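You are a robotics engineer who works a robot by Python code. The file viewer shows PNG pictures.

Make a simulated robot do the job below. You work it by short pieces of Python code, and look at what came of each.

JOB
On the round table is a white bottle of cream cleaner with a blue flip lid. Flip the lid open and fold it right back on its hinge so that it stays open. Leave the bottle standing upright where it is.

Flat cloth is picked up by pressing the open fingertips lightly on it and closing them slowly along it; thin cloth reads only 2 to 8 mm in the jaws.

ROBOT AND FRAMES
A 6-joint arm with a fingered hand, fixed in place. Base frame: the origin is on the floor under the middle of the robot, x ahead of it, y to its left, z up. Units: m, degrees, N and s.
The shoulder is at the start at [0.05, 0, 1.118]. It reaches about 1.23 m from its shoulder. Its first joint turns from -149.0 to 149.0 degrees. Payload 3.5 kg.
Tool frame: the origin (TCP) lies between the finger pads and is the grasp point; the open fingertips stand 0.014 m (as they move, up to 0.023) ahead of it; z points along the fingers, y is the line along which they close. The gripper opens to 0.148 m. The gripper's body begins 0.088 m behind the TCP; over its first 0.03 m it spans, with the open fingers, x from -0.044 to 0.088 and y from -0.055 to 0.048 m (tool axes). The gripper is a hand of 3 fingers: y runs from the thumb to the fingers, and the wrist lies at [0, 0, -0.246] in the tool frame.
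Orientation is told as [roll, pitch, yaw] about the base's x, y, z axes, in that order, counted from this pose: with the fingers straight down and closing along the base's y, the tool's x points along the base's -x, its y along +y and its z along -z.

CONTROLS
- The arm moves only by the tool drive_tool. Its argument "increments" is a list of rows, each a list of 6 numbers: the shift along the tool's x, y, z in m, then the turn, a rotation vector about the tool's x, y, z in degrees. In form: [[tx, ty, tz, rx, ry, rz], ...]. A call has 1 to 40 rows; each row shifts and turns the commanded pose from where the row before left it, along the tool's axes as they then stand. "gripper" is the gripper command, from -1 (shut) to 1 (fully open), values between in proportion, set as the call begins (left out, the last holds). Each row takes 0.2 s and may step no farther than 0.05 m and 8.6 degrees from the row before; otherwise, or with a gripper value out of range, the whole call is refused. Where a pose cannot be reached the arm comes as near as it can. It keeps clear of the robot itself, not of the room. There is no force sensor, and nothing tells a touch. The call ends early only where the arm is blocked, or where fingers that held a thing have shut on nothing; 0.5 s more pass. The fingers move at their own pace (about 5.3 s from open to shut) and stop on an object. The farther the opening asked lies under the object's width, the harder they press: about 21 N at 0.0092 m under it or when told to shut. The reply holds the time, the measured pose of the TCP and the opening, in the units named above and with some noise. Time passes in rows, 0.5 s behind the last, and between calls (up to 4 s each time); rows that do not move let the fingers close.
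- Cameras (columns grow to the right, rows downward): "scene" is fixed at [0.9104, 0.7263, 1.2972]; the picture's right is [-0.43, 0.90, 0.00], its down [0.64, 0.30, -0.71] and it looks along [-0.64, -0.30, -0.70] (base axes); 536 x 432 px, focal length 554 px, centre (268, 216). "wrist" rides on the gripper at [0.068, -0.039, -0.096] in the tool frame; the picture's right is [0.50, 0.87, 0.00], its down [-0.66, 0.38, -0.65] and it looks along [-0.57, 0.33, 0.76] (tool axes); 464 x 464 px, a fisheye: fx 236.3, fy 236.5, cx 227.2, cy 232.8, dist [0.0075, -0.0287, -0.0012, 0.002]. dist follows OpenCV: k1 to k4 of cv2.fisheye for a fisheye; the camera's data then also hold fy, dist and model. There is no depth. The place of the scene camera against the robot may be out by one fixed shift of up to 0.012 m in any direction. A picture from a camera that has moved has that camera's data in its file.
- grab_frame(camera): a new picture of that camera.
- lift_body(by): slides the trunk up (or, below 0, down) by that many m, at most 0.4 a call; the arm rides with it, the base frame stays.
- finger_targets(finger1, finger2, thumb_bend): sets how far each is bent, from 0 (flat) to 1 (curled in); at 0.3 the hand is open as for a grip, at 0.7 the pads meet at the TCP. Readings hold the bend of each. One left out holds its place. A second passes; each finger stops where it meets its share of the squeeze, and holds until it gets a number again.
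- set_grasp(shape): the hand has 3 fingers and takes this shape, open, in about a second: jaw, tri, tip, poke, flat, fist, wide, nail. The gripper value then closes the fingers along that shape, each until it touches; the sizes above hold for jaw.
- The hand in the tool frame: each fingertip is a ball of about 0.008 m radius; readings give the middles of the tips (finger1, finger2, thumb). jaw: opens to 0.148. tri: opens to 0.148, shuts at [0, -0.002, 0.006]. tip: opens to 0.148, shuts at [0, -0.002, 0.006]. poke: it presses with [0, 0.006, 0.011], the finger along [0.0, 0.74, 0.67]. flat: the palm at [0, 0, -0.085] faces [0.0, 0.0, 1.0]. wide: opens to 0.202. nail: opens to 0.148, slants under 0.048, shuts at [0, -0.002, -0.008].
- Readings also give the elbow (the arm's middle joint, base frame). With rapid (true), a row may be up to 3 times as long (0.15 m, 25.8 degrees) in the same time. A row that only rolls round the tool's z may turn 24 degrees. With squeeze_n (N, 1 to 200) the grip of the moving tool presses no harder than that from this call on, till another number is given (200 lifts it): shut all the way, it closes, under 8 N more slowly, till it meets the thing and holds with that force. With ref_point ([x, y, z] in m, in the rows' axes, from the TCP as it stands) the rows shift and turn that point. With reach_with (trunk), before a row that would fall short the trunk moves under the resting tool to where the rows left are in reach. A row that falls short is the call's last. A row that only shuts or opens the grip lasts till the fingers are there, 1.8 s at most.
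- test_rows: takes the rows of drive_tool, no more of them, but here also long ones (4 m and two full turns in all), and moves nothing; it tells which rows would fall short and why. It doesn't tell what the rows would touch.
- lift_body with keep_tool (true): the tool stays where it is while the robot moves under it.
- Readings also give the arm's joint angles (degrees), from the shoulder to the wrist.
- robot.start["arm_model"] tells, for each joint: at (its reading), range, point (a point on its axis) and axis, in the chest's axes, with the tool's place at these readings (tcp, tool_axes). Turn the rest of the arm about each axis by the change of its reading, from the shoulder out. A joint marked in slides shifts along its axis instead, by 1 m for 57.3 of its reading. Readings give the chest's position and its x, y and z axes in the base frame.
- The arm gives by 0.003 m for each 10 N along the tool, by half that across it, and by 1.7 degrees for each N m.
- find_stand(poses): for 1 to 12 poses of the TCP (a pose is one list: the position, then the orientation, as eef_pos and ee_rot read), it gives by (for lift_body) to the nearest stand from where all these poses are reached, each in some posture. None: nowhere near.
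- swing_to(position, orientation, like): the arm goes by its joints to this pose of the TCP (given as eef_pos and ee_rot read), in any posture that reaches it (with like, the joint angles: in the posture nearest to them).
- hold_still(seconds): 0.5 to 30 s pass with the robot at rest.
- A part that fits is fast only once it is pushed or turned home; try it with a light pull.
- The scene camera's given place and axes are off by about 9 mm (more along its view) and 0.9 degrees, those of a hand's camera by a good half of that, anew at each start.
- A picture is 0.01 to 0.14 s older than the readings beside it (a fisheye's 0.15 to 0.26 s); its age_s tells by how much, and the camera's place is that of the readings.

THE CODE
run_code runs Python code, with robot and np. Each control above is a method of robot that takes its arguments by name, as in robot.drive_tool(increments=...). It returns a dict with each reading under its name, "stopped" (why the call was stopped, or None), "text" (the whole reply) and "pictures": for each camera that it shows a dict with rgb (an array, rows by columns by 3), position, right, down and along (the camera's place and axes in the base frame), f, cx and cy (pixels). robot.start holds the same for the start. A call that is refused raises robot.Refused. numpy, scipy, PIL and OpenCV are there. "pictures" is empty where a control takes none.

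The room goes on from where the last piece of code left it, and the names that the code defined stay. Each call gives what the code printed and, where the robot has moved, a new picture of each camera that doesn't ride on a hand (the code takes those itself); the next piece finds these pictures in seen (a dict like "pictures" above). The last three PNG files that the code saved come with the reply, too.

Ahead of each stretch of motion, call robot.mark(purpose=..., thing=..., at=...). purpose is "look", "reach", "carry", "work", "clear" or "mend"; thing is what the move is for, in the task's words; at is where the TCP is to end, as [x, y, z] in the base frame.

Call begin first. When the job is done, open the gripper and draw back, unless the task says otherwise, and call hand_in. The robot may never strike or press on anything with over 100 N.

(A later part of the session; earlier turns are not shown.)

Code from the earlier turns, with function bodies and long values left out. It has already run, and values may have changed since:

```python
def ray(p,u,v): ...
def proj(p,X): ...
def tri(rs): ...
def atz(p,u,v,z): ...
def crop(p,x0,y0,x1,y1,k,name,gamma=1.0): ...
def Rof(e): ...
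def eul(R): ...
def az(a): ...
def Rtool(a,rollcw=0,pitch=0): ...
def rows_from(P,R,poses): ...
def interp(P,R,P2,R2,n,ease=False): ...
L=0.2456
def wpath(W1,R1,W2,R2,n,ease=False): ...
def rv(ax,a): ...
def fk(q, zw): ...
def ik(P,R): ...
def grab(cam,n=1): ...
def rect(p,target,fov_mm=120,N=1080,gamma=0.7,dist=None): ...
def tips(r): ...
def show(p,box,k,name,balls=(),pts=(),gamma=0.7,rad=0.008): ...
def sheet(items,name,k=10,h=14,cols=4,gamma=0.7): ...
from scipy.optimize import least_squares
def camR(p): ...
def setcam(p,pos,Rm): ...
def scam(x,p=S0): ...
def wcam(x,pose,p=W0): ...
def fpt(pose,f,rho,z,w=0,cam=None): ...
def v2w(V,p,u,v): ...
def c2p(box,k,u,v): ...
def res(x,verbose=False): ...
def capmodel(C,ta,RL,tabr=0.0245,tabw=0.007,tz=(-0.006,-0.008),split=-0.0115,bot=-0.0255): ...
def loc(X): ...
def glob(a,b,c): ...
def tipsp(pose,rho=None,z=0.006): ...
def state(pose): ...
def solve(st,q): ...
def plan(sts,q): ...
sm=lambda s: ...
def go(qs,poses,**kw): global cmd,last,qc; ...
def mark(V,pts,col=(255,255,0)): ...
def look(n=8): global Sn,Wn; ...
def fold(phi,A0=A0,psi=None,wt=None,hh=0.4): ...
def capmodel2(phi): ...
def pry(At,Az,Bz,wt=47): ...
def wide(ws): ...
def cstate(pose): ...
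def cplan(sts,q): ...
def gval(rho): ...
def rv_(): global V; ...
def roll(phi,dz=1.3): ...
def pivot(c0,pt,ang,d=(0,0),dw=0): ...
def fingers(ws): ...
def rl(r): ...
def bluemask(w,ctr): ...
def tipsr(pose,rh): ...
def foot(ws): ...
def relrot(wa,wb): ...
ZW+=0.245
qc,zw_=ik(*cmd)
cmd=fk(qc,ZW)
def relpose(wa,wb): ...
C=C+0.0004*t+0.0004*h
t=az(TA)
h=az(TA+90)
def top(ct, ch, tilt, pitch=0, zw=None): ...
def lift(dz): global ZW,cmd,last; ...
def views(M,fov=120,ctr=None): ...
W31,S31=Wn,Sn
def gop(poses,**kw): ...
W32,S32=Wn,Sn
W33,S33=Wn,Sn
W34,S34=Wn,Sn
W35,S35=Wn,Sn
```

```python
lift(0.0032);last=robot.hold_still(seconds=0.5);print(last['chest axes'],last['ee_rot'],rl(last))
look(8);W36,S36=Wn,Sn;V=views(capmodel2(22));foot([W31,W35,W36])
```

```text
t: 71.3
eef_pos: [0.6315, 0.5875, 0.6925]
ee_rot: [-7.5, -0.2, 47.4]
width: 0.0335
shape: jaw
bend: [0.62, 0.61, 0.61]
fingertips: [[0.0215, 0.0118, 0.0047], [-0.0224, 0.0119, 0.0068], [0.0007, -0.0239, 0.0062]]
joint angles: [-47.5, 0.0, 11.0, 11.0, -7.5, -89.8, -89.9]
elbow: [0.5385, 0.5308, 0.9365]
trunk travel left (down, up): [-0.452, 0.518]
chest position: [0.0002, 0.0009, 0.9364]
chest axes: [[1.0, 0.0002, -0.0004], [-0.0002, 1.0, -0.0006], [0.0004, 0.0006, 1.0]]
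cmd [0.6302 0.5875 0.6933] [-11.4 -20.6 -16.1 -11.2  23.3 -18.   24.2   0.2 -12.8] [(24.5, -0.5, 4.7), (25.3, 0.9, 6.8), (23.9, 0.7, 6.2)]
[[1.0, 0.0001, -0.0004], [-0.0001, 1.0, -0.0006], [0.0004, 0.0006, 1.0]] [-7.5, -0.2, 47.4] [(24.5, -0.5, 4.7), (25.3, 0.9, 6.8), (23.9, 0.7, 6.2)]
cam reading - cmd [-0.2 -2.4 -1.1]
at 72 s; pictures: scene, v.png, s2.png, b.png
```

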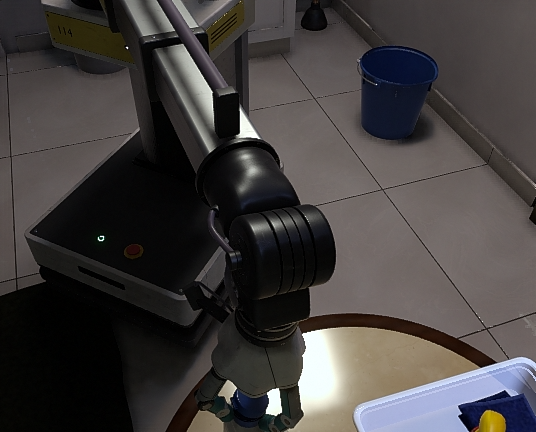

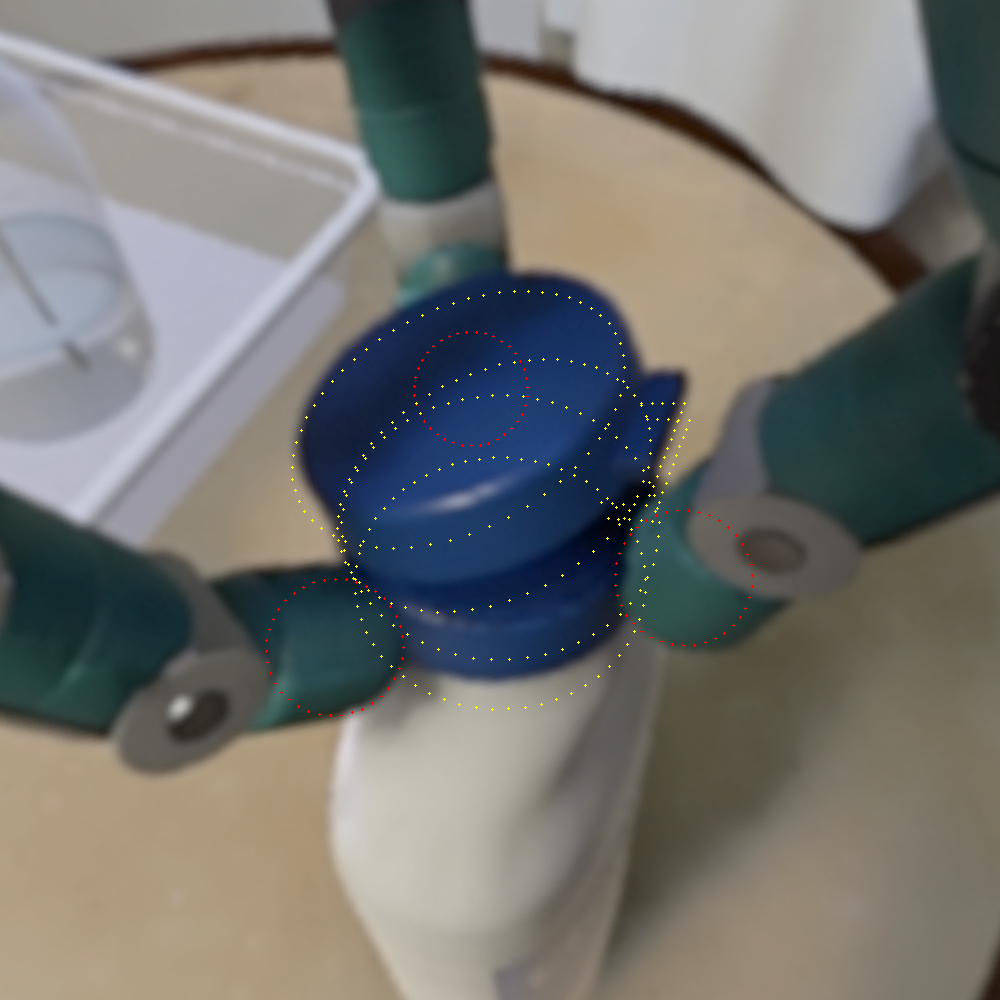

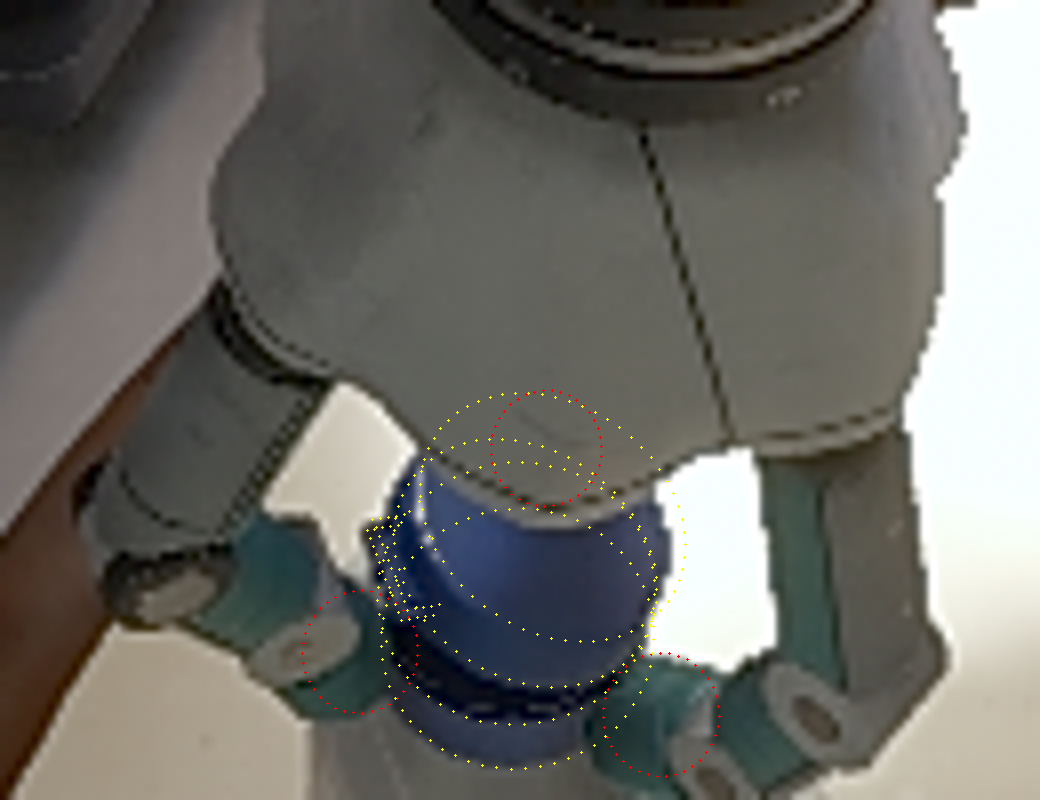

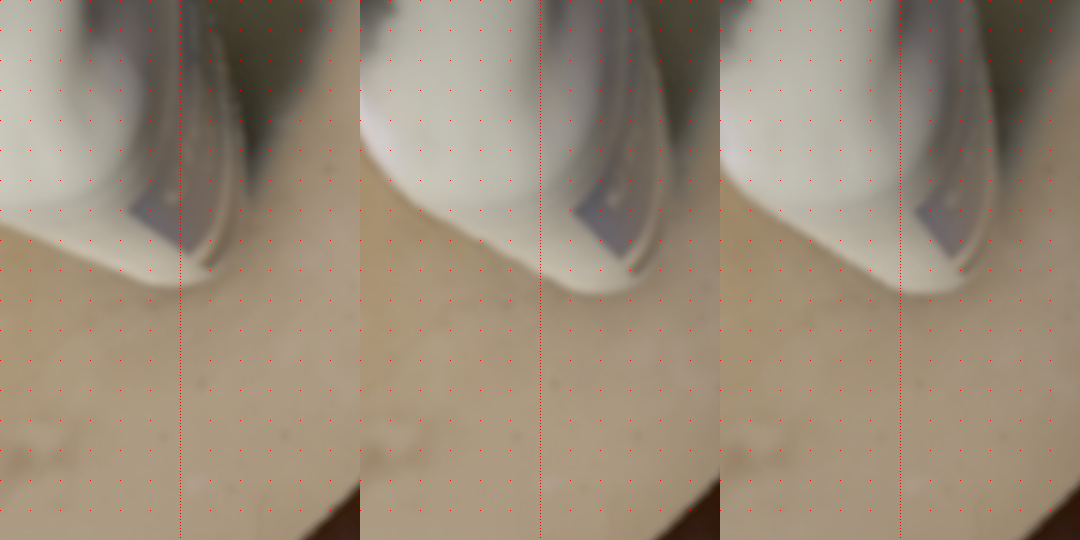

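```python
gop([top(-0.5+2*u,-1.0*u,7.5-2.8*u) for u in (0.4,0.8,1,1)])
look(8);W37,S37=Wn,Sn;V=views(capmodel2(20));foot([W31,W36,W37])
```

```text
t: 72.8
eef_pos: [0.6322, 0.5828, 0.6907]
ee_rot: [-4.8, 0.0, 47.4]
width: 0.0332
shape: jaw
bend: [0.62, 0.61, 0.61]
fingertips: [[0.0215, 0.0118, 0.0047], [-0.0224, 0.0119, 0.0068], [0.0007, -0.0239, 0.0062]]
joint angles: [-46.5, 0.0, 11.0, 11.0, -4.9, -89.9, -90.9]
elbow: [0.5463, 0.5233, 0.9366]
joints allow a turn about the tool's z of: [260.0, -80.0]
trunk travel left (down, up): [-0.452, 0.518]
chest position: [0.0006, -0.0002, 0.9363]
chest axes: [[1.0, -0.0001, -0.0002], [0.0001, 1.0, -0.0005], [0.0002, 0.0005, 1.0]]
cmd [0.6312 0.5852 0.692 ] [-4.7  0.  47.5] [ 46.5698   0.8246  -4.6994 -89.9238 -90.927 ]
tips cmd [-12.5 -25.2 -17.4 -12.5  23.2 -17.4  29.4  -1.  -14. ]
tips meas [ -8.  -23.6 -17.3  -7.9  20.3 -19.4  27.7  -2.8 -15.8]
[(24.5, -0.5, 4.7), (25.3, 0.9, 6.8), (23.9, 0.7, 6.2)]
cam reading - cmd [ 1.1 -2.2  0.8]
at 73 s; pictures: scene, v.png, s2.png, b.png
```

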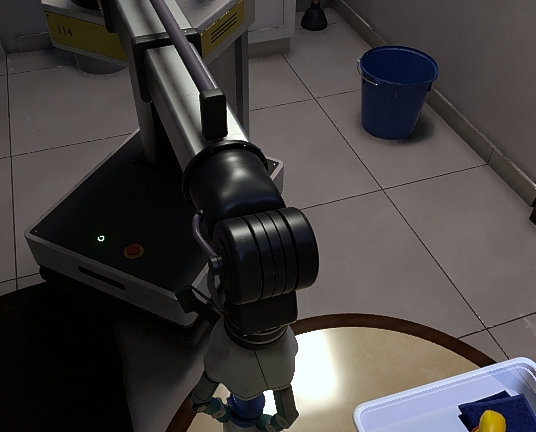

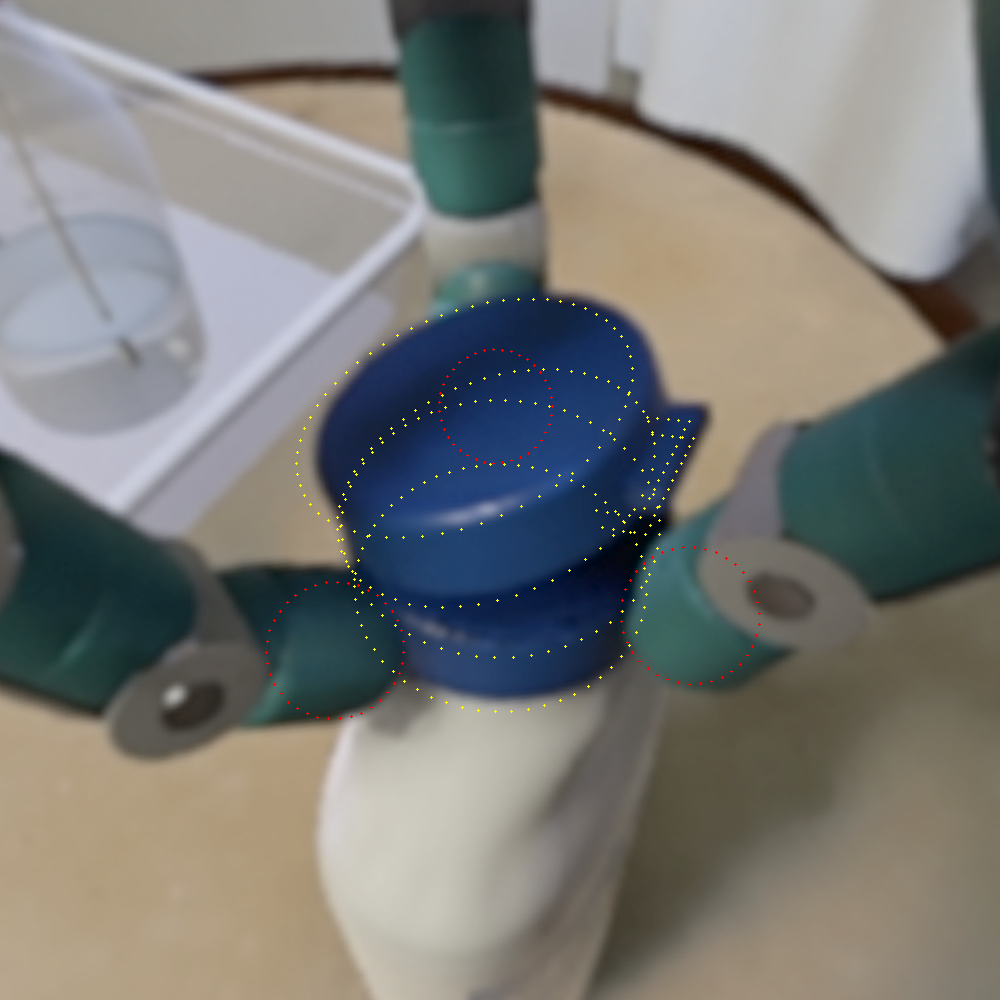

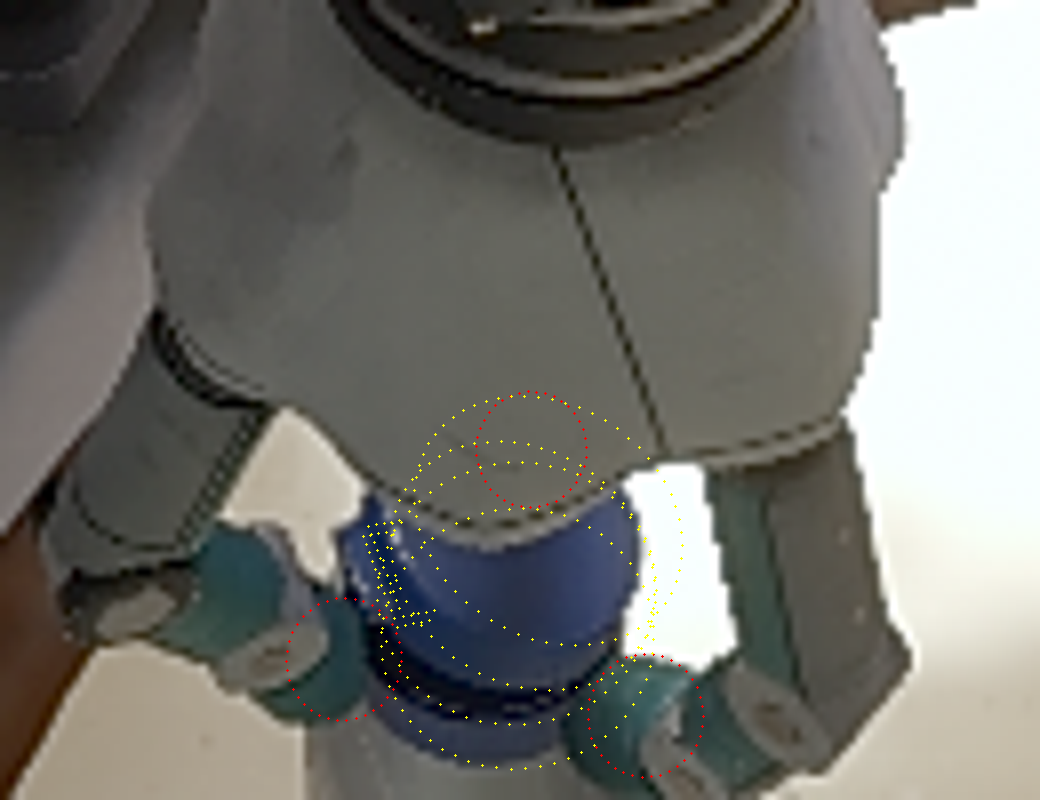

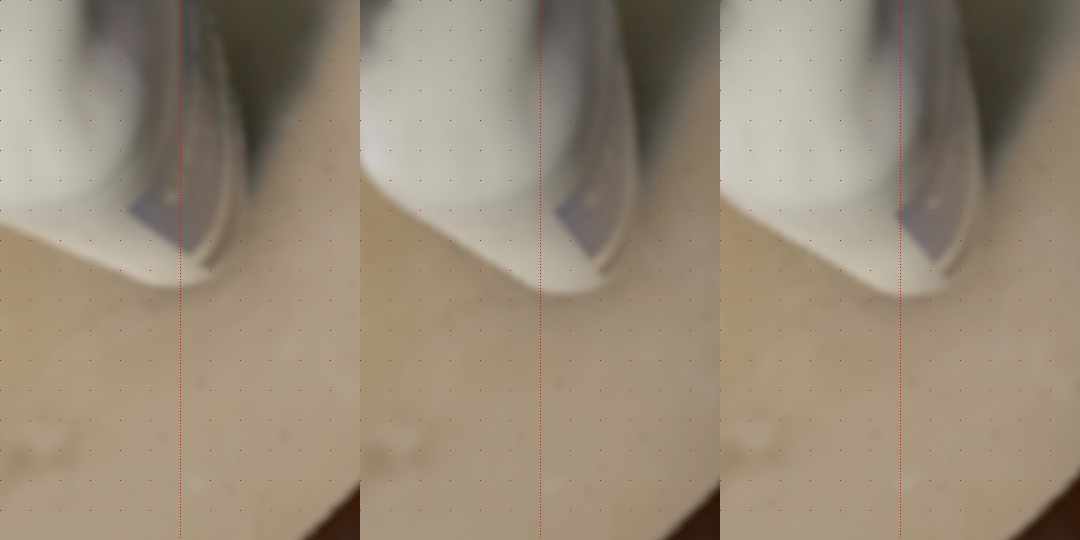

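```python
robot.mark(purpose='clear',thing='cap of the cream cleaner bottle',at=[float(x) for x in cmd[0]])
RHO=0.048
last=robot.drive_tool(increments=[[0]*6],gripper=gval(RHO));print(last['text'])
look(8);W38,S38=Wn,Sn
C=C+0.0045*t-0.0028*h
V=views(capmodel2(20))
RF=0.0263
def state2(pose):
    T=tipsp(pose,RF)-C;A=T[1];d=T[1]-T[2];W=pose[0]-L*pose[1][:,2]-C
    return np.array([A@t*1000,A@h*1000,A[2]*1000,np.degrees(np.arctan2(d[2],d@t)),W@t*1000])
def plan2(sts,q,zw=None):
    zw=ZW if zw is None else zw;qs=[]
    for st in sts:
        r=least_squares(lambda q:state2(fk(q,zw))-np.array(st,float),q,x_scale=[1,.01,1,1,1]);assert r.cost<1e-6;q=r.x;qs.append(q)
    return np.array(qs),[fk(q,zw) for q in qs]
ZW2=C[2]-0.0113+0.06
qS,pS=plan2([[42,2,-2,-42,75]],np.array([40,.575,60,-13,42.]),ZW2);print(qS,ZW2-ZW,loc(tipsp(pS[0],RF)))
# path: pitch up about the fingertips first, then turn
P1=[top(-3+3*u,1.8*(1-u),4.7*(1-u),pitch=48*u) for u in np.linspace(0,1,7)[1:]]
Q1=[ik(*p_)[0] for p_ in P1]
for q,p_ in zip(Q1,P1): print(q,loc(tipsp(p_)).ravel())
for n in range(15,35):
    Q2=[Q1[-1]+(qS[0]-Q1[-1])*u for u in np.linspace(0,1,n+1)[1:]];P2=[fk(q,ZW) for q in Q2]
    if np.linalg.norm(np.array(rows_from(*P1[-1],P2))[:,3:],axis=1).max()<8.5: break
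print(n,[loc(tipsp(p_))[:,2].min() for p_ in P2[:6]])
print(robot.test_rows(increments=rows_from(*cmd,P1+P2))['text'])
```

```text
t: 74.6
eef_pos: [0.6318, 0.5829, 0.691]
ee_rot: [-4.8, 0.1, 47.4]
width: 0.0798
shape: jaw
bend: [0.48, 0.49, 0.48]
fingertips: [[0.0414, 0.0237, 0.0057], [-0.0412, 0.0249, 0.0057], [-0.0001, -0.0477, 0.0058]]
joint angles: [-46.5, 0.0, 11.0, 11.0, -4.9, -90.0, -90.9]
elbow: [0.547, 0.5257, 0.9345]
joints allow a turn about the tool's z of: [260.0, -80.0]
trunk travel left (down, up): [-0.452, 0.518]
chest position: [0.0004, -0.0004, 0.9363]
chest axes: [[1.0, 0.0001, 0.0], [-0.0001, 1.0, -0.0002], [0.0, 0.0002, 1.0]]
cam reading - cmd [ 0.7 -2.   1.1]
[[ 36.5522   0.5897  73.5731 -21.2532  27.5607]] -0.18579192047124748 [[50.7  8.1 42.3]
 [42.   2.  -2. ]
 [ 8.2 -0.5 28.4]]
[ 46.2431   0.7894  -3.7783 -81.934  -90.7164] [-26.4 -39.4 -21.5 -26.4  42.9  -9.9  45.4   1.  -10.8]
[ 45.887    0.7549  -2.7969 -73.9393 -90.7779] [-26.  -38.4 -19.7 -26.   41.5   3.2  45.9   0.5  -4.5]
[ 45.5003   0.7217  -1.6816 -65.9472 -91.1419] [-25.5 -36.7 -13.  -25.5  39.3  20.8  46.5   0.1   6.6]
[ 45.083    0.6906  -0.3364 -57.9673 -91.8711] [-25.  -34.3  -1.4 -25.   36.2  42.7  47.   -0.1  22.3]
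[ 44.6376   0.6621   1.3792 -50.0134 -93.0791] [-24.5 -31.3  14.8 -24.5  32.4  68.2  47.5  -0.1  42.3]
[ 44.1686   0.6367   3.6926 -42.1074 -94.9717] [-24.  -27.8  35.2 -24.   27.8  97.   48.   -0.   66.1]
23 [np.float64(41.8), np.float64(49.6), np.float64(58.5), np.float64(61.1), np.float64(61.6), np.float64(62.9)]
every row is in reach
fingertips at the last pose, as now bent (base frame): [[0.689, 0.545, 0.946], [0.67, 0.548, 0.866], [0.621, 0.586, 0.921]]
at 75 s; pictures: scene, v.png, s2.png
```

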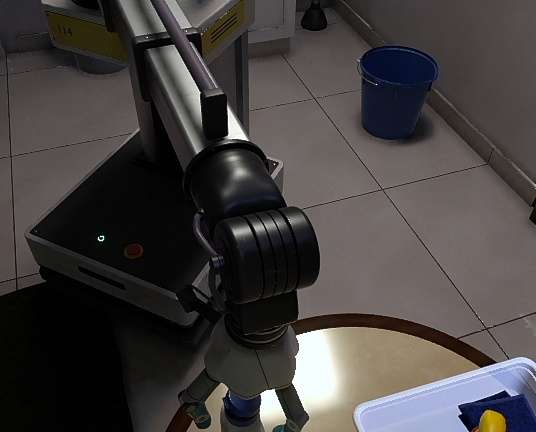

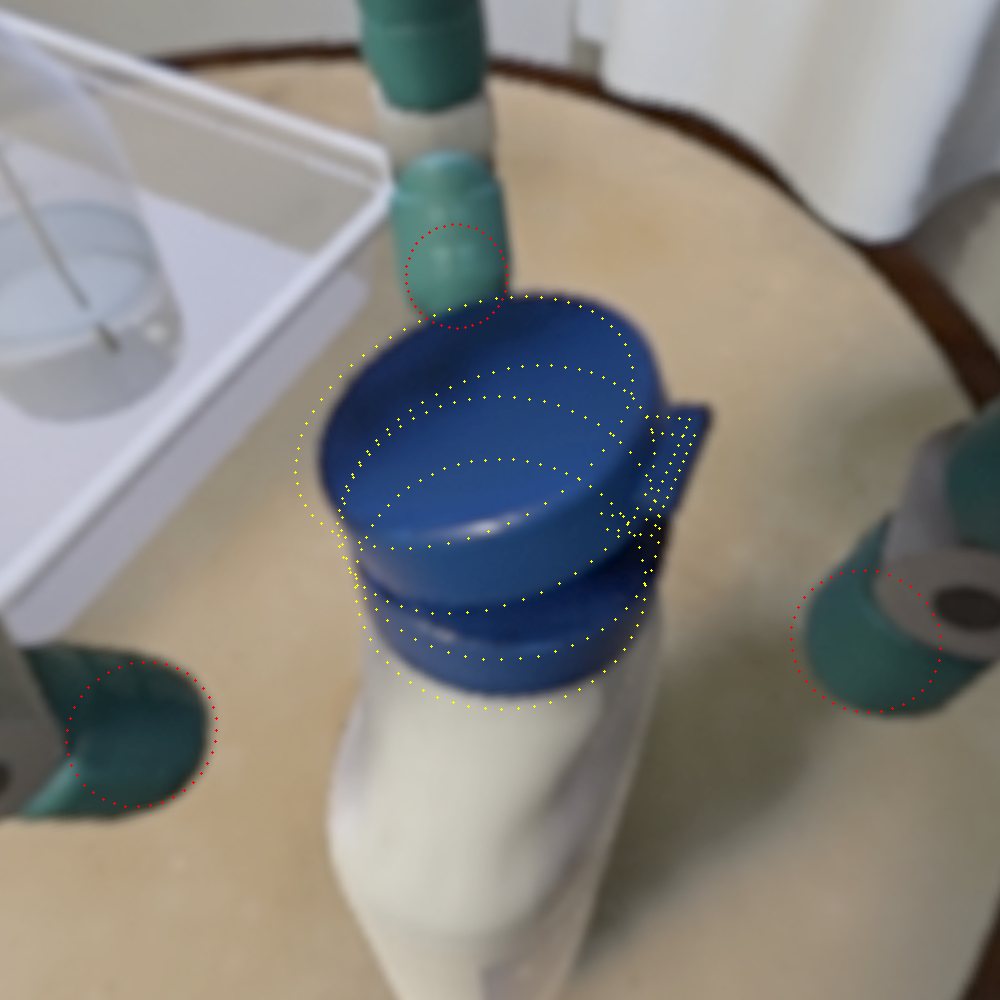

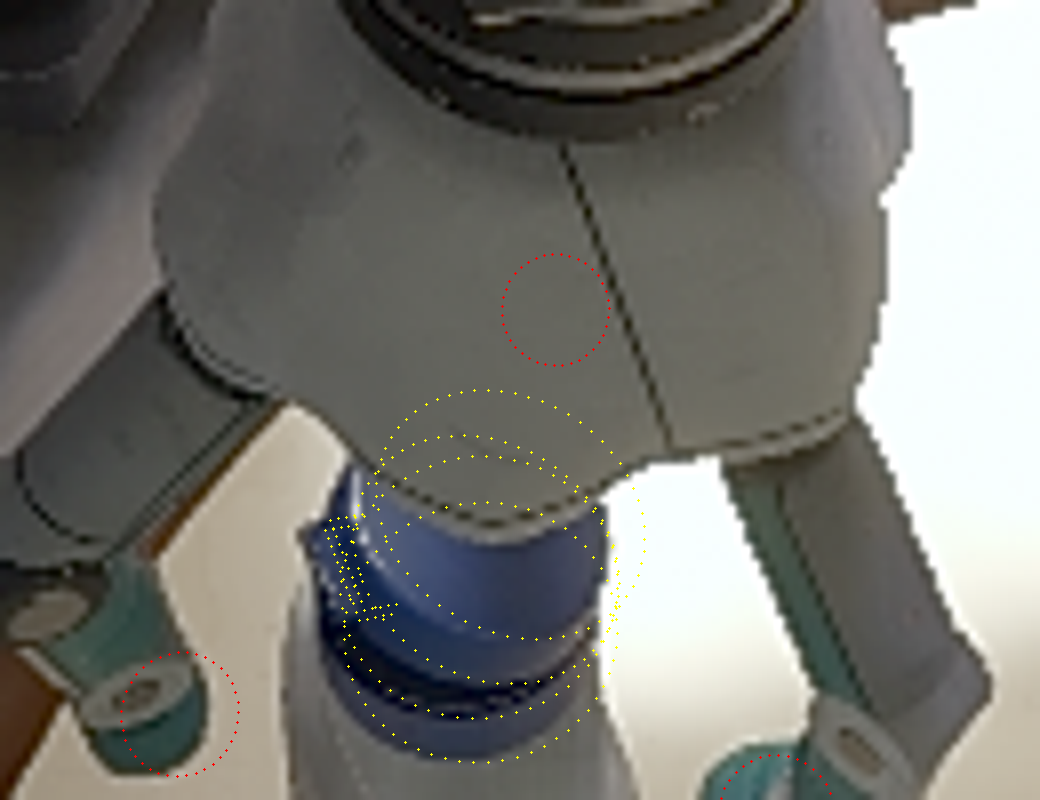

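```python
C=C+0.0023*t
qS,pS=plan2([[41,2,-2,-42,72]],qS[0],ZW2)
Q2=[Q1[-1]+(qS[0]-Q1[-1])*u for u in np.linspace(0,1,25)[1:]];P2=[fk(q,ZW) for q in Q2]
robot.mark(purpose='reach',thing='blue flip lid: under its front edge, to fold it back',at=[float(x) for x in pS[0][0]])
go(Q1,P1)
RHO=RF
go(Q2,P2,gripper=gval(RF))
if np.linalg.norm(np.array(last['eef_pos'])-cmd[0])<0.004:
    lift(ZW2-ZW);last=robot.hold_still(seconds=0.5)
    look(10);W39,S39,pose39=Wn,Sn,cmd;V=views(capmodel2(18))
```

```text
t: 76.3
eef_pos: [0.631, 0.577, 0.7717]
ee_rot: [-0.1, -47.8, 47.7]
width: 0.0802
shape: jaw
bend: [0.48, 0.48, 0.48]
fingertips: [[0.0414, 0.0237, 0.0057], [-0.0426, 0.0237, 0.0054], [-0.0001, -0.0477, 0.0058]]
joint angles: [-44.1, 0.0, 5.7, 5.7, 3.6, -42.3, -95.1]
elbow: [0.4346, 0.3755, 0.9368]
joints allow a turn about the tool's z of: [260.0, -70.0]
trunk travel left (down, up): [-0.452, 0.518]
chest position: [-0.0006, 0.0009, 0.938]
chest axes: [[1.0, 0.0, 0.0], [0.0, 1.0, -0.0002], [0.0, 0.0002, 1.0]]
cmd [0.6295 0.5782 0.7725] [ -0.  -48.   47.5] [ 44.1686   0.6367   3.6926 -42.1074 -94.9717]
tips cmd [-26.3 -27.8  35.2 -26.3  27.8  97.   45.7  -0.   66.1]
tips meas [-24.  -28.   34.9 -24.2  28.2  97.3  47.3   0.1  65.6]
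t: 81.7
eef_pos: [0.6591, 0.5538, 0.9111]
ee_rot: [-64.2, 76.2, 171.9]
width: 0.0359
shape: jaw
bend: [0.6, 0.6, 0.6]
fingertips: [[0.0227, 0.0134, 0.0061], [-0.0231, 0.013, 0.0061], [0.0001, -0.0264, 0.0064]]
joint angles: [-36.4, 0.0, 4.3, 4.3, 73.1, -21.0, 28.3]
elbow: [0.4429, 0.2905, 0.9356]
joints allow a turn about the tool's z of: [140.0, -200.0]
trunk travel left (down, up): [-0.452, 0.518]
chest position: [-0.0005, 0.0008, 0.9379]
chest axes: [[1.0, 0.0, -0.0001], [0.0, 1.0, -0.0001], [0.0001, 0.0001, 1.0]]
cmd [0.6572 0.5553 0.9116] [-64.029   76.4635 171.8842] [ 36.6142   0.5894  73.1795 -20.7453  27.9987]
tips cmd [ 49.8   8.  228.1  41.    2.  183.8   7.2  -0.2 214.2]
tips meas [ 52.5   8.4 227.3  43.1   2.1 182.9   9.5   0.2 213.9]
t: 84.3
eef_pos: [0.6595, 0.5543, 0.7263]
ee_rot: [-64.3, 76.3, 171.7]
width: 0.0359
shape: jaw
bend: [0.6, 0.6, 0.6]
fingertips: [[0.0227, 0.0134, 0.0061], [-0.0231, 0.013, 0.0061], [0.0001, -0.0264, 0.0064]]
joint angles: [-36.4, 0.0, 4.3, 4.3, 73.4, -21.0, 27.9]
elbow: [0.4427, 0.2903, 0.7495]
trunk travel left (down, up): [-0.266, 0.704]
chest position: [0.0004, -0.0002, 0.7508]
chest axes: [[1.0, 0.0, 0.0], [0.0, 1.0, -0.0001], [0.0, 0.0001, 1.0]]
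cmd [0.6572 0.5553 0.7258] [52.4  8.9 42.6 43.1  2.8 -1.8  9.4  0.9 29.1] [(26.4, 0.3, 6.1000000000000005), (26.5, 0.3, 6.1000000000000005), (26.4, 0.1, 6.4)]
cam reading - cmd [-0.1 -3.1  1.2]
at 85 s; pictures: scene, v.png, s2.png
```

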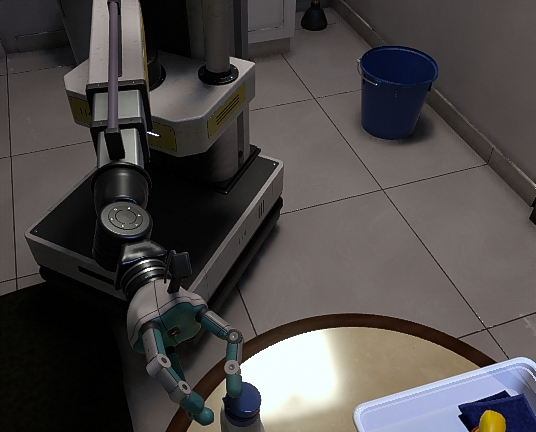

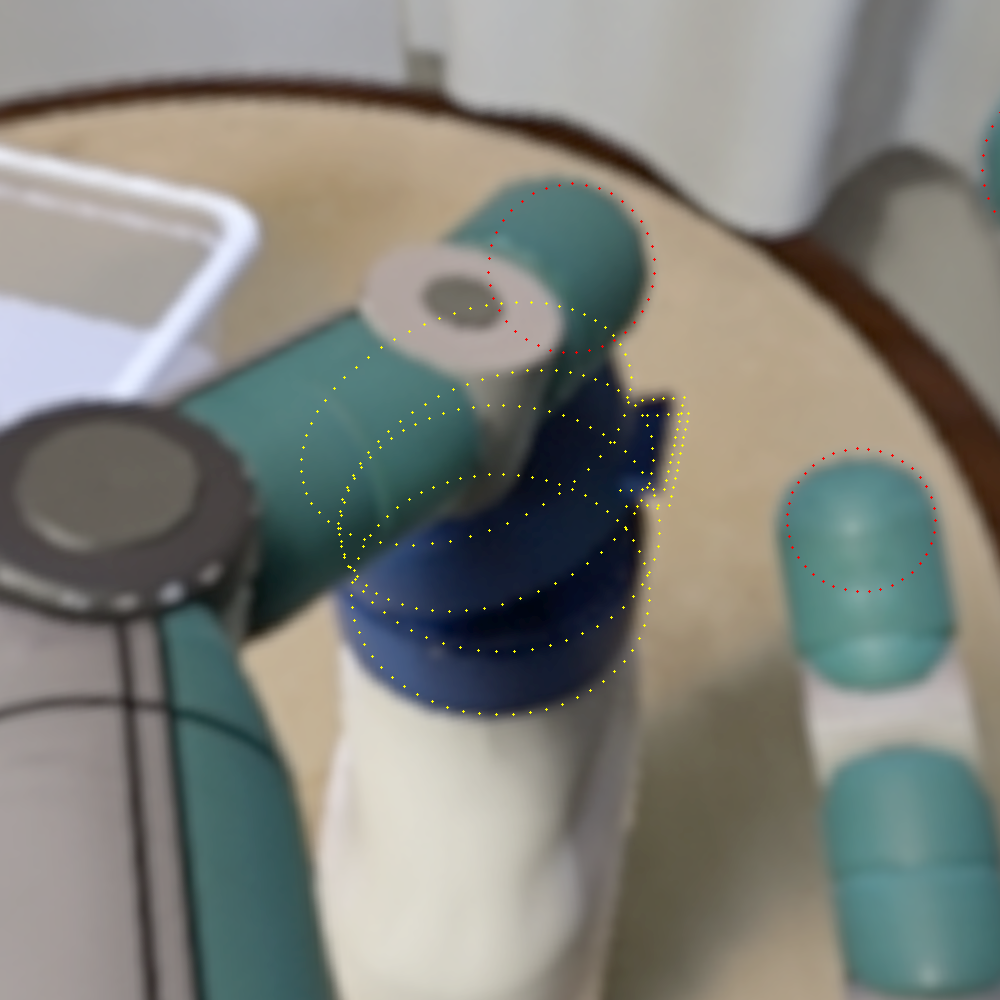

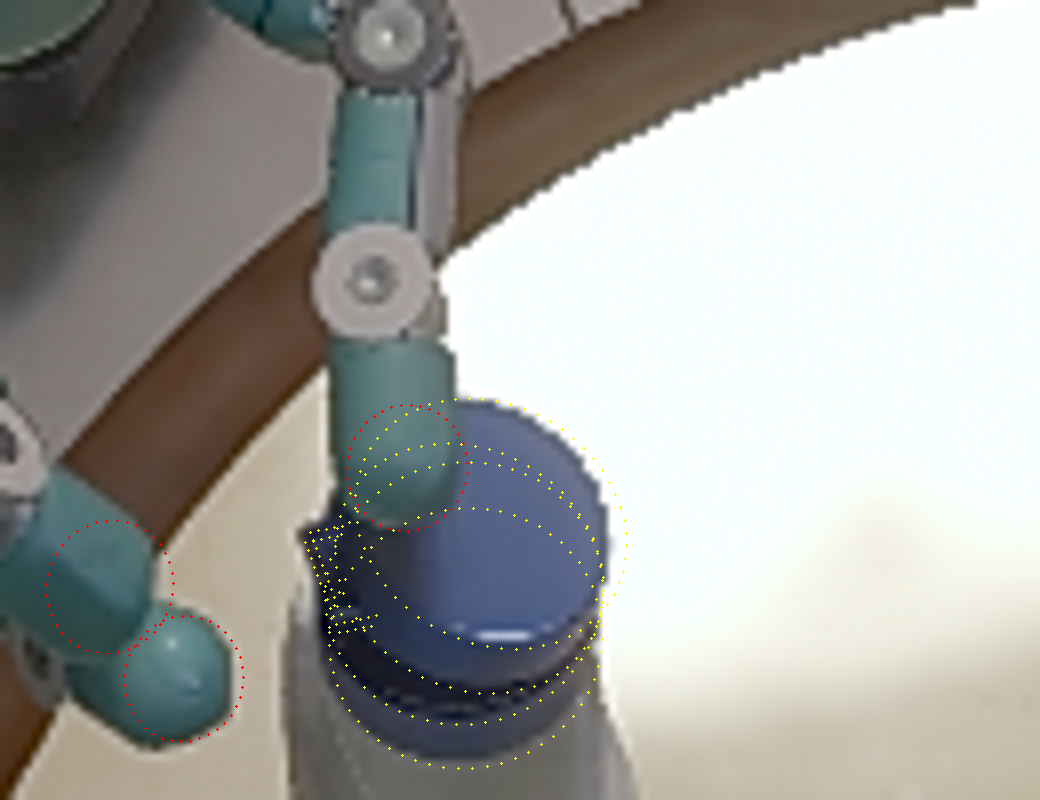

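```python
C=C-0.0011*t
HG=np.array([-19.8,-11.3])
def fold2(phi,rel=None,Al=None):
    a=np.radians(phi)
    d=np.array([np.interp(phi,[15,70],[46.6,45.0]),np.interp(phi,[15,70],[-5.0,-6.2])]) if Al is None else np.array(Al)
    A=HG+[d[0]*np.cos(a)-d[1]*np.sin(a),d[0]*np.sin(a)+d[1]*np.cos(a)]
    psi=phi+(np.interp(phi,[15,30,70],[-42,-38.5,-39.5]) if rel is None else rel)
    wt=HG[0]+min(85,55*np.tan(np.radians(45-psi/2)))
    return np.array([A[0],1.5,A[1],psi,wt])
print(state2(cmd))
sts=[[37,1.8,-3,-37,70],[31,1.6,-4.2,-31.5,67.5]]+[fold2(f) for f in (15,20,26,33,40,47,54)]
qs,poses=plan2(sts,qc)
for q,po in zip(qs,poses): print(q,loc(tipsp(po))[1:].ravel())
robot.mark(purpose='work',thing='blue flip lid: fold it back on its hinge',at=[float(x) for x in plan2([fold2(f) for f in (60,90,120,150)],qs[-1])[1][-1][0]])
go(qs,poses);print(rl(last))
look(8);W40,S40=Wn,Sn;V=views(capmodel2(54),fov=140,ctr=glob(-10,0,0))
```

```text
[ 42.1   2.   -2.  -42.   73.1]
[ 36.9152   0.589   72.5833 -21.5086  23.4153] [37.   1.8 -3.   0.7 -1.5 24.3]
[ 37.1641   0.5891  72.0575 -22.7241  18.1769] [31.   1.6 -4.2 -7.6 -3.3 19.5]
[ 37.3879   0.5889  72.0379 -23.4613  13.5116] [ 26.5   1.5  -4.1 -13.7  -4.7  16.4]
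[ 37.8654   0.5866  72.5707 -22.3745   6.9102] [ 25.6   1.5  -0.2 -16.5  -5.4  15.8]
[ 38.8119   0.5831  72.0309 -19.9373   0.3079] [ 24.1   1.5   4.3 -19.7  -5.4  14.7]
[ 39.6738   0.5804  71.8099 -17.9553  -7.1051] [ 21.8   1.5   9.3 -23.   -5.4  13.6]
[ 40.3297   0.5786  72.1216 -16.6697 -14.0678] [ 18.9   1.5  13.9 -26.1  -5.5  13. ]
[ 40.9184   0.5771  72.3264 -15.6988 -20.9493] [ 15.5   1.5  18.2 -29.   -5.6  11.9]
[ 41.453    0.576   72.3101 -14.9803 -27.6292] [ 11.7   1.5  22.  -31.8  -5.7  10.5]
t: 87.0
eef_pos: [0.6209, 0.5805, 0.7327]
ee_rot: [83.8, 44.8, -38.7]
width: 0.0361
shape: jaw
bend: [0.6, 0.6, 0.6]
fingertips: [[0.0227, 0.0134, 0.0061], [-0.0231, 0.013, 0.0061], [0.0001, -0.0264, 0.0064]]
joint angles: [-41.3, 0.0, 3.8, 3.8, 72.7, -15.1, -28.4]
elbow: [0.4071, 0.3157, 0.7513]
joints allow a turn about the tool's z of: [200.0, -140.0]
trunk travel left (down, up): [-0.266, 0.704]
chest position: [0.0004, -0.0002, 0.7508]
chest axes: [[1.0, 0.0, 0.0], [0.0, 1.0, -0.0001], [0.0, 0.0001, 1.0]]
cmd [0.619  0.5837 0.7317] [ 83.6148  45.0681 -38.7751] [ 41.453    0.576   72.3101 -14.9803 -27.6292]
tips cmd [-20.4  -0.6  54.3  11.7   1.5  22.  -31.8  -5.7  10.5]
tips meas [-16.8  -1.6  55.4  15.4   0.5  22.8 -28.3  -6.4  11.4]
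[(26.4, 0.3, 6.1000000000000005), (26.5, 0.3, 6.1000000000000005), (26.4, 0.1, 6.4)]
cam reading - cmd [-0.5 -3.2  0.1]
at 87 s; pictures: scene, v.png, s2.png
```

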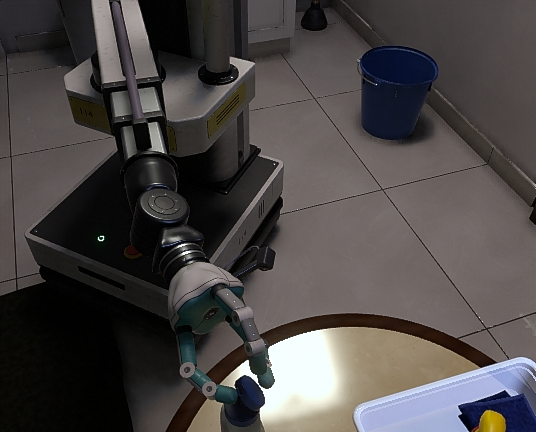

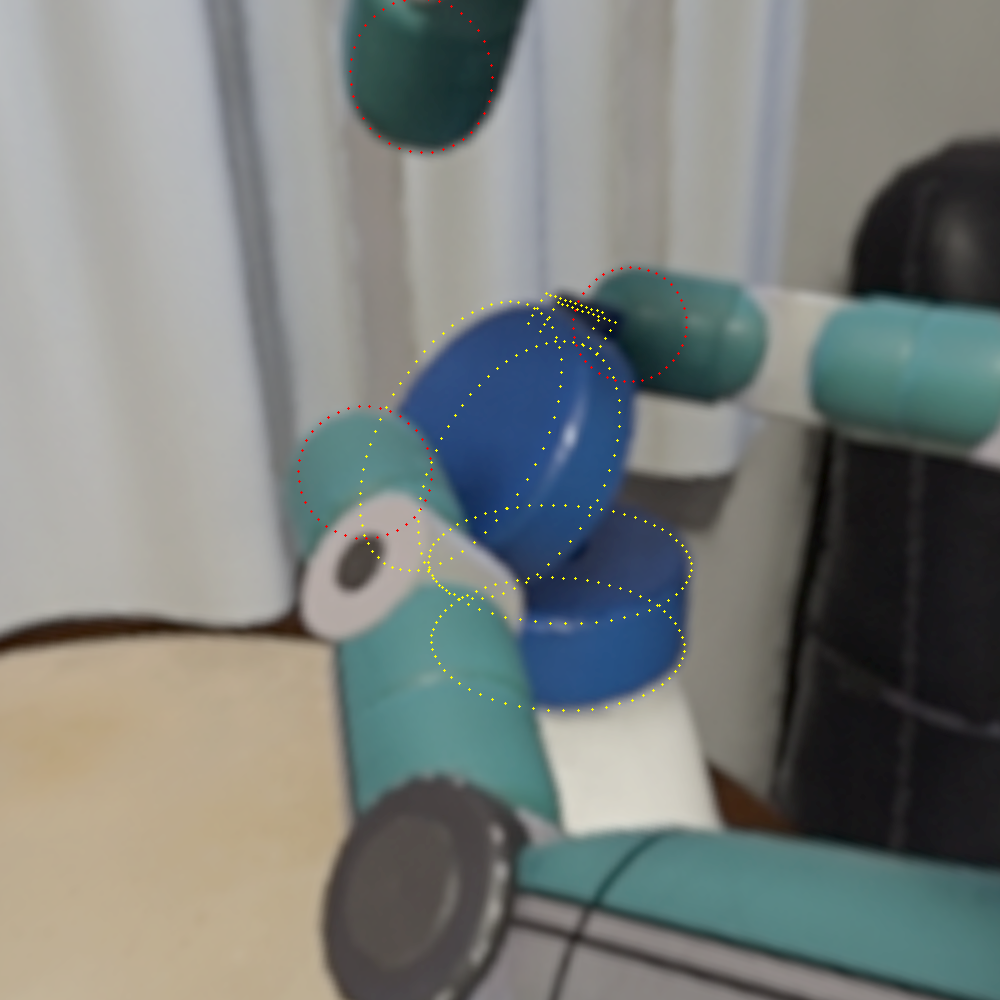

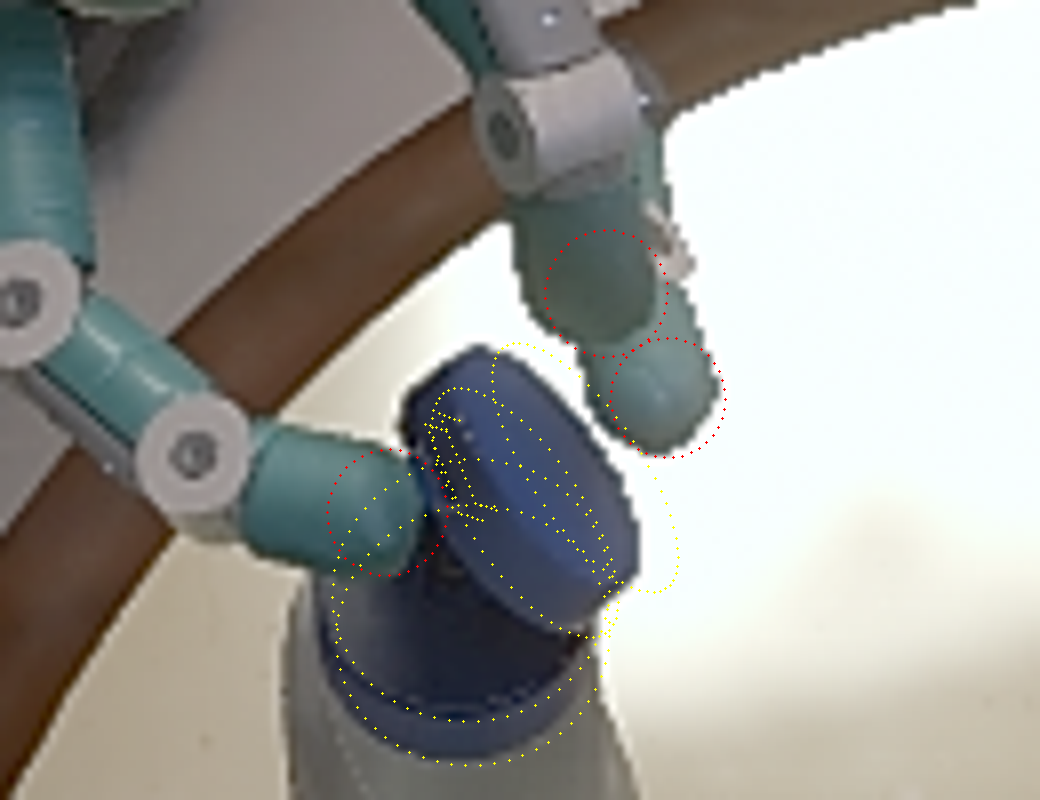

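```python
qs,poses=plan2([fold2(f) for f in np.arange(61,111,7)],qc)
go(qs,poses);print(rl(last))
look(8);W41,S41=Wn,Sn;V=views(capmodel2(107),fov=140,ctr=glob(-20,0,0))
```

```text
t: 89.1
eef_pos: [0.5922, 0.6033, 0.7199]
ee_rot: [82.6, -9.2, -32.6]
width: 0.0361
shape: jaw
bend: [0.6, 0.6, 0.6]
fingertips: [[0.0227, 0.0134, 0.0061], [-0.0231, 0.013, 0.0061], [0.0001, -0.0264, 0.0064]]
joint angles: [-44.6, 0.0, 3.8, 3.8, 57.6, -13.7, -67.6]
elbow: [0.3885, 0.3321, 0.751]
joints allow a turn about the tool's z of: [240.0, -100.0]
trunk travel left (down, up): [-0.266, 0.704]
chest position: [0.0004, -0.0002, 0.7508]
chest axes: [[1.0, 0.0, 0.0], [0.0, 1.0, -0.0001], [0.0, 0.0001, 1.0]]
cmd [0.5914 0.6061 0.7196] [ 82.5585  -9.3348 -32.3513] [ 44.7141   0.573   57.6128 -13.8035 -67.7802]
tips cmd [-73.6  -6.4  25.7 -29.4   1.5  33.1 -44.3  -6.4  -9.2]
tips meas [-71.   -7.7  26.3 -26.4  -0.   33.2 -42.   -7.6  -9.1]
[(26.4, 0.3, 6.1000000000000005), (26.5, 0.3, 6.1000000000000005), (26.4, 0.1, 6.4)]
cam reading - cmd [-0.3 -3.1  0.1]
at 89 s; pictures: scene, v.png, s2.png
```

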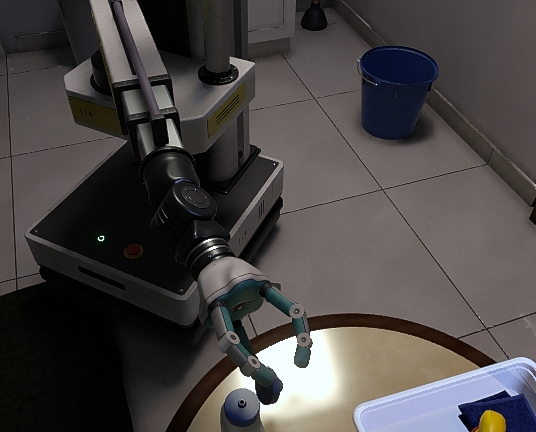

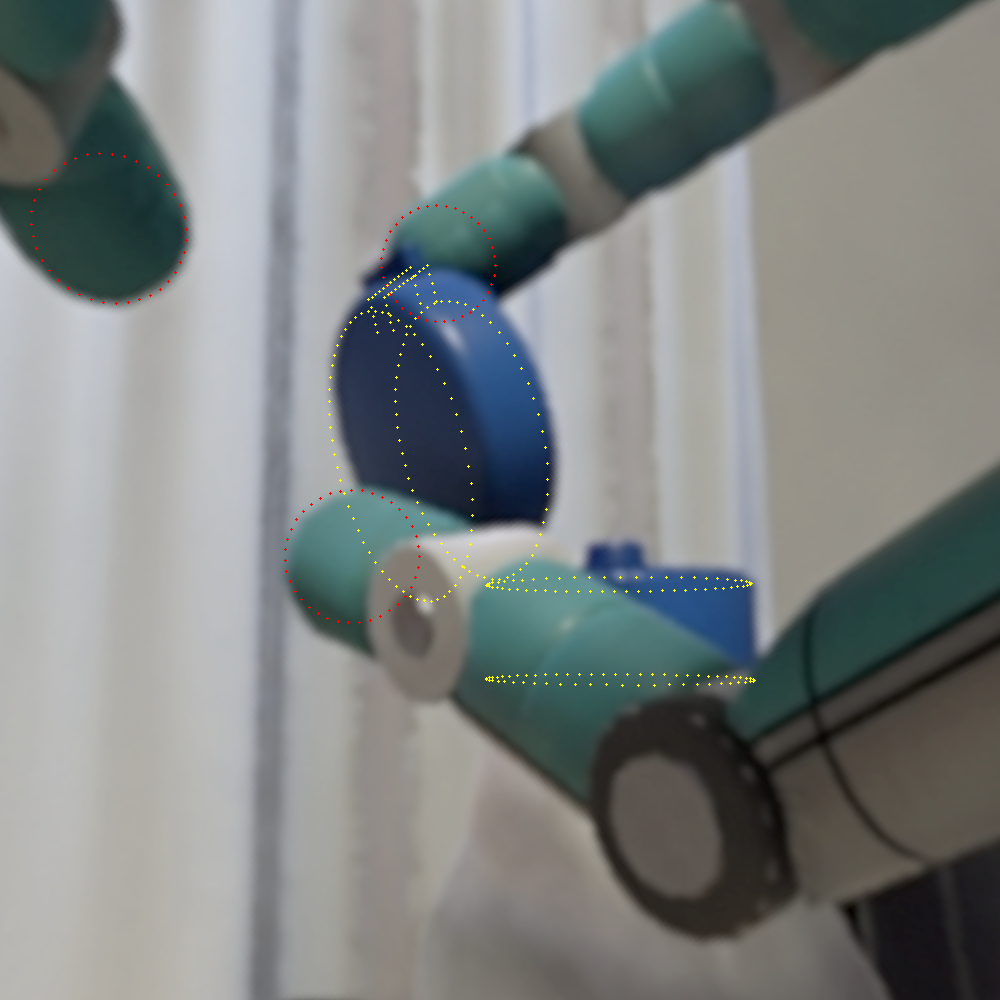

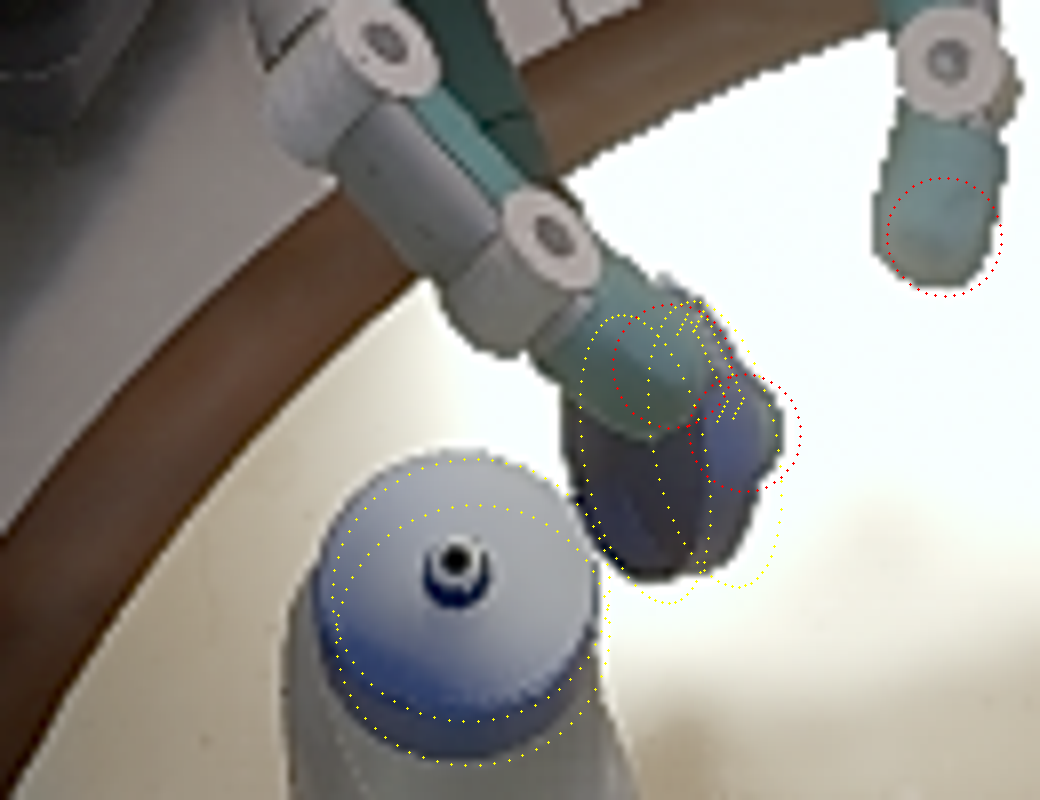

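```python
import inspect
look(3)
views(capmodel2(108),fov=140,ctr=glob(-20,0,0))
```

```text
cam reading - cmd [-0.3 -3.1  0.1]
at 89 s; pictures: v.png, s2.png
```

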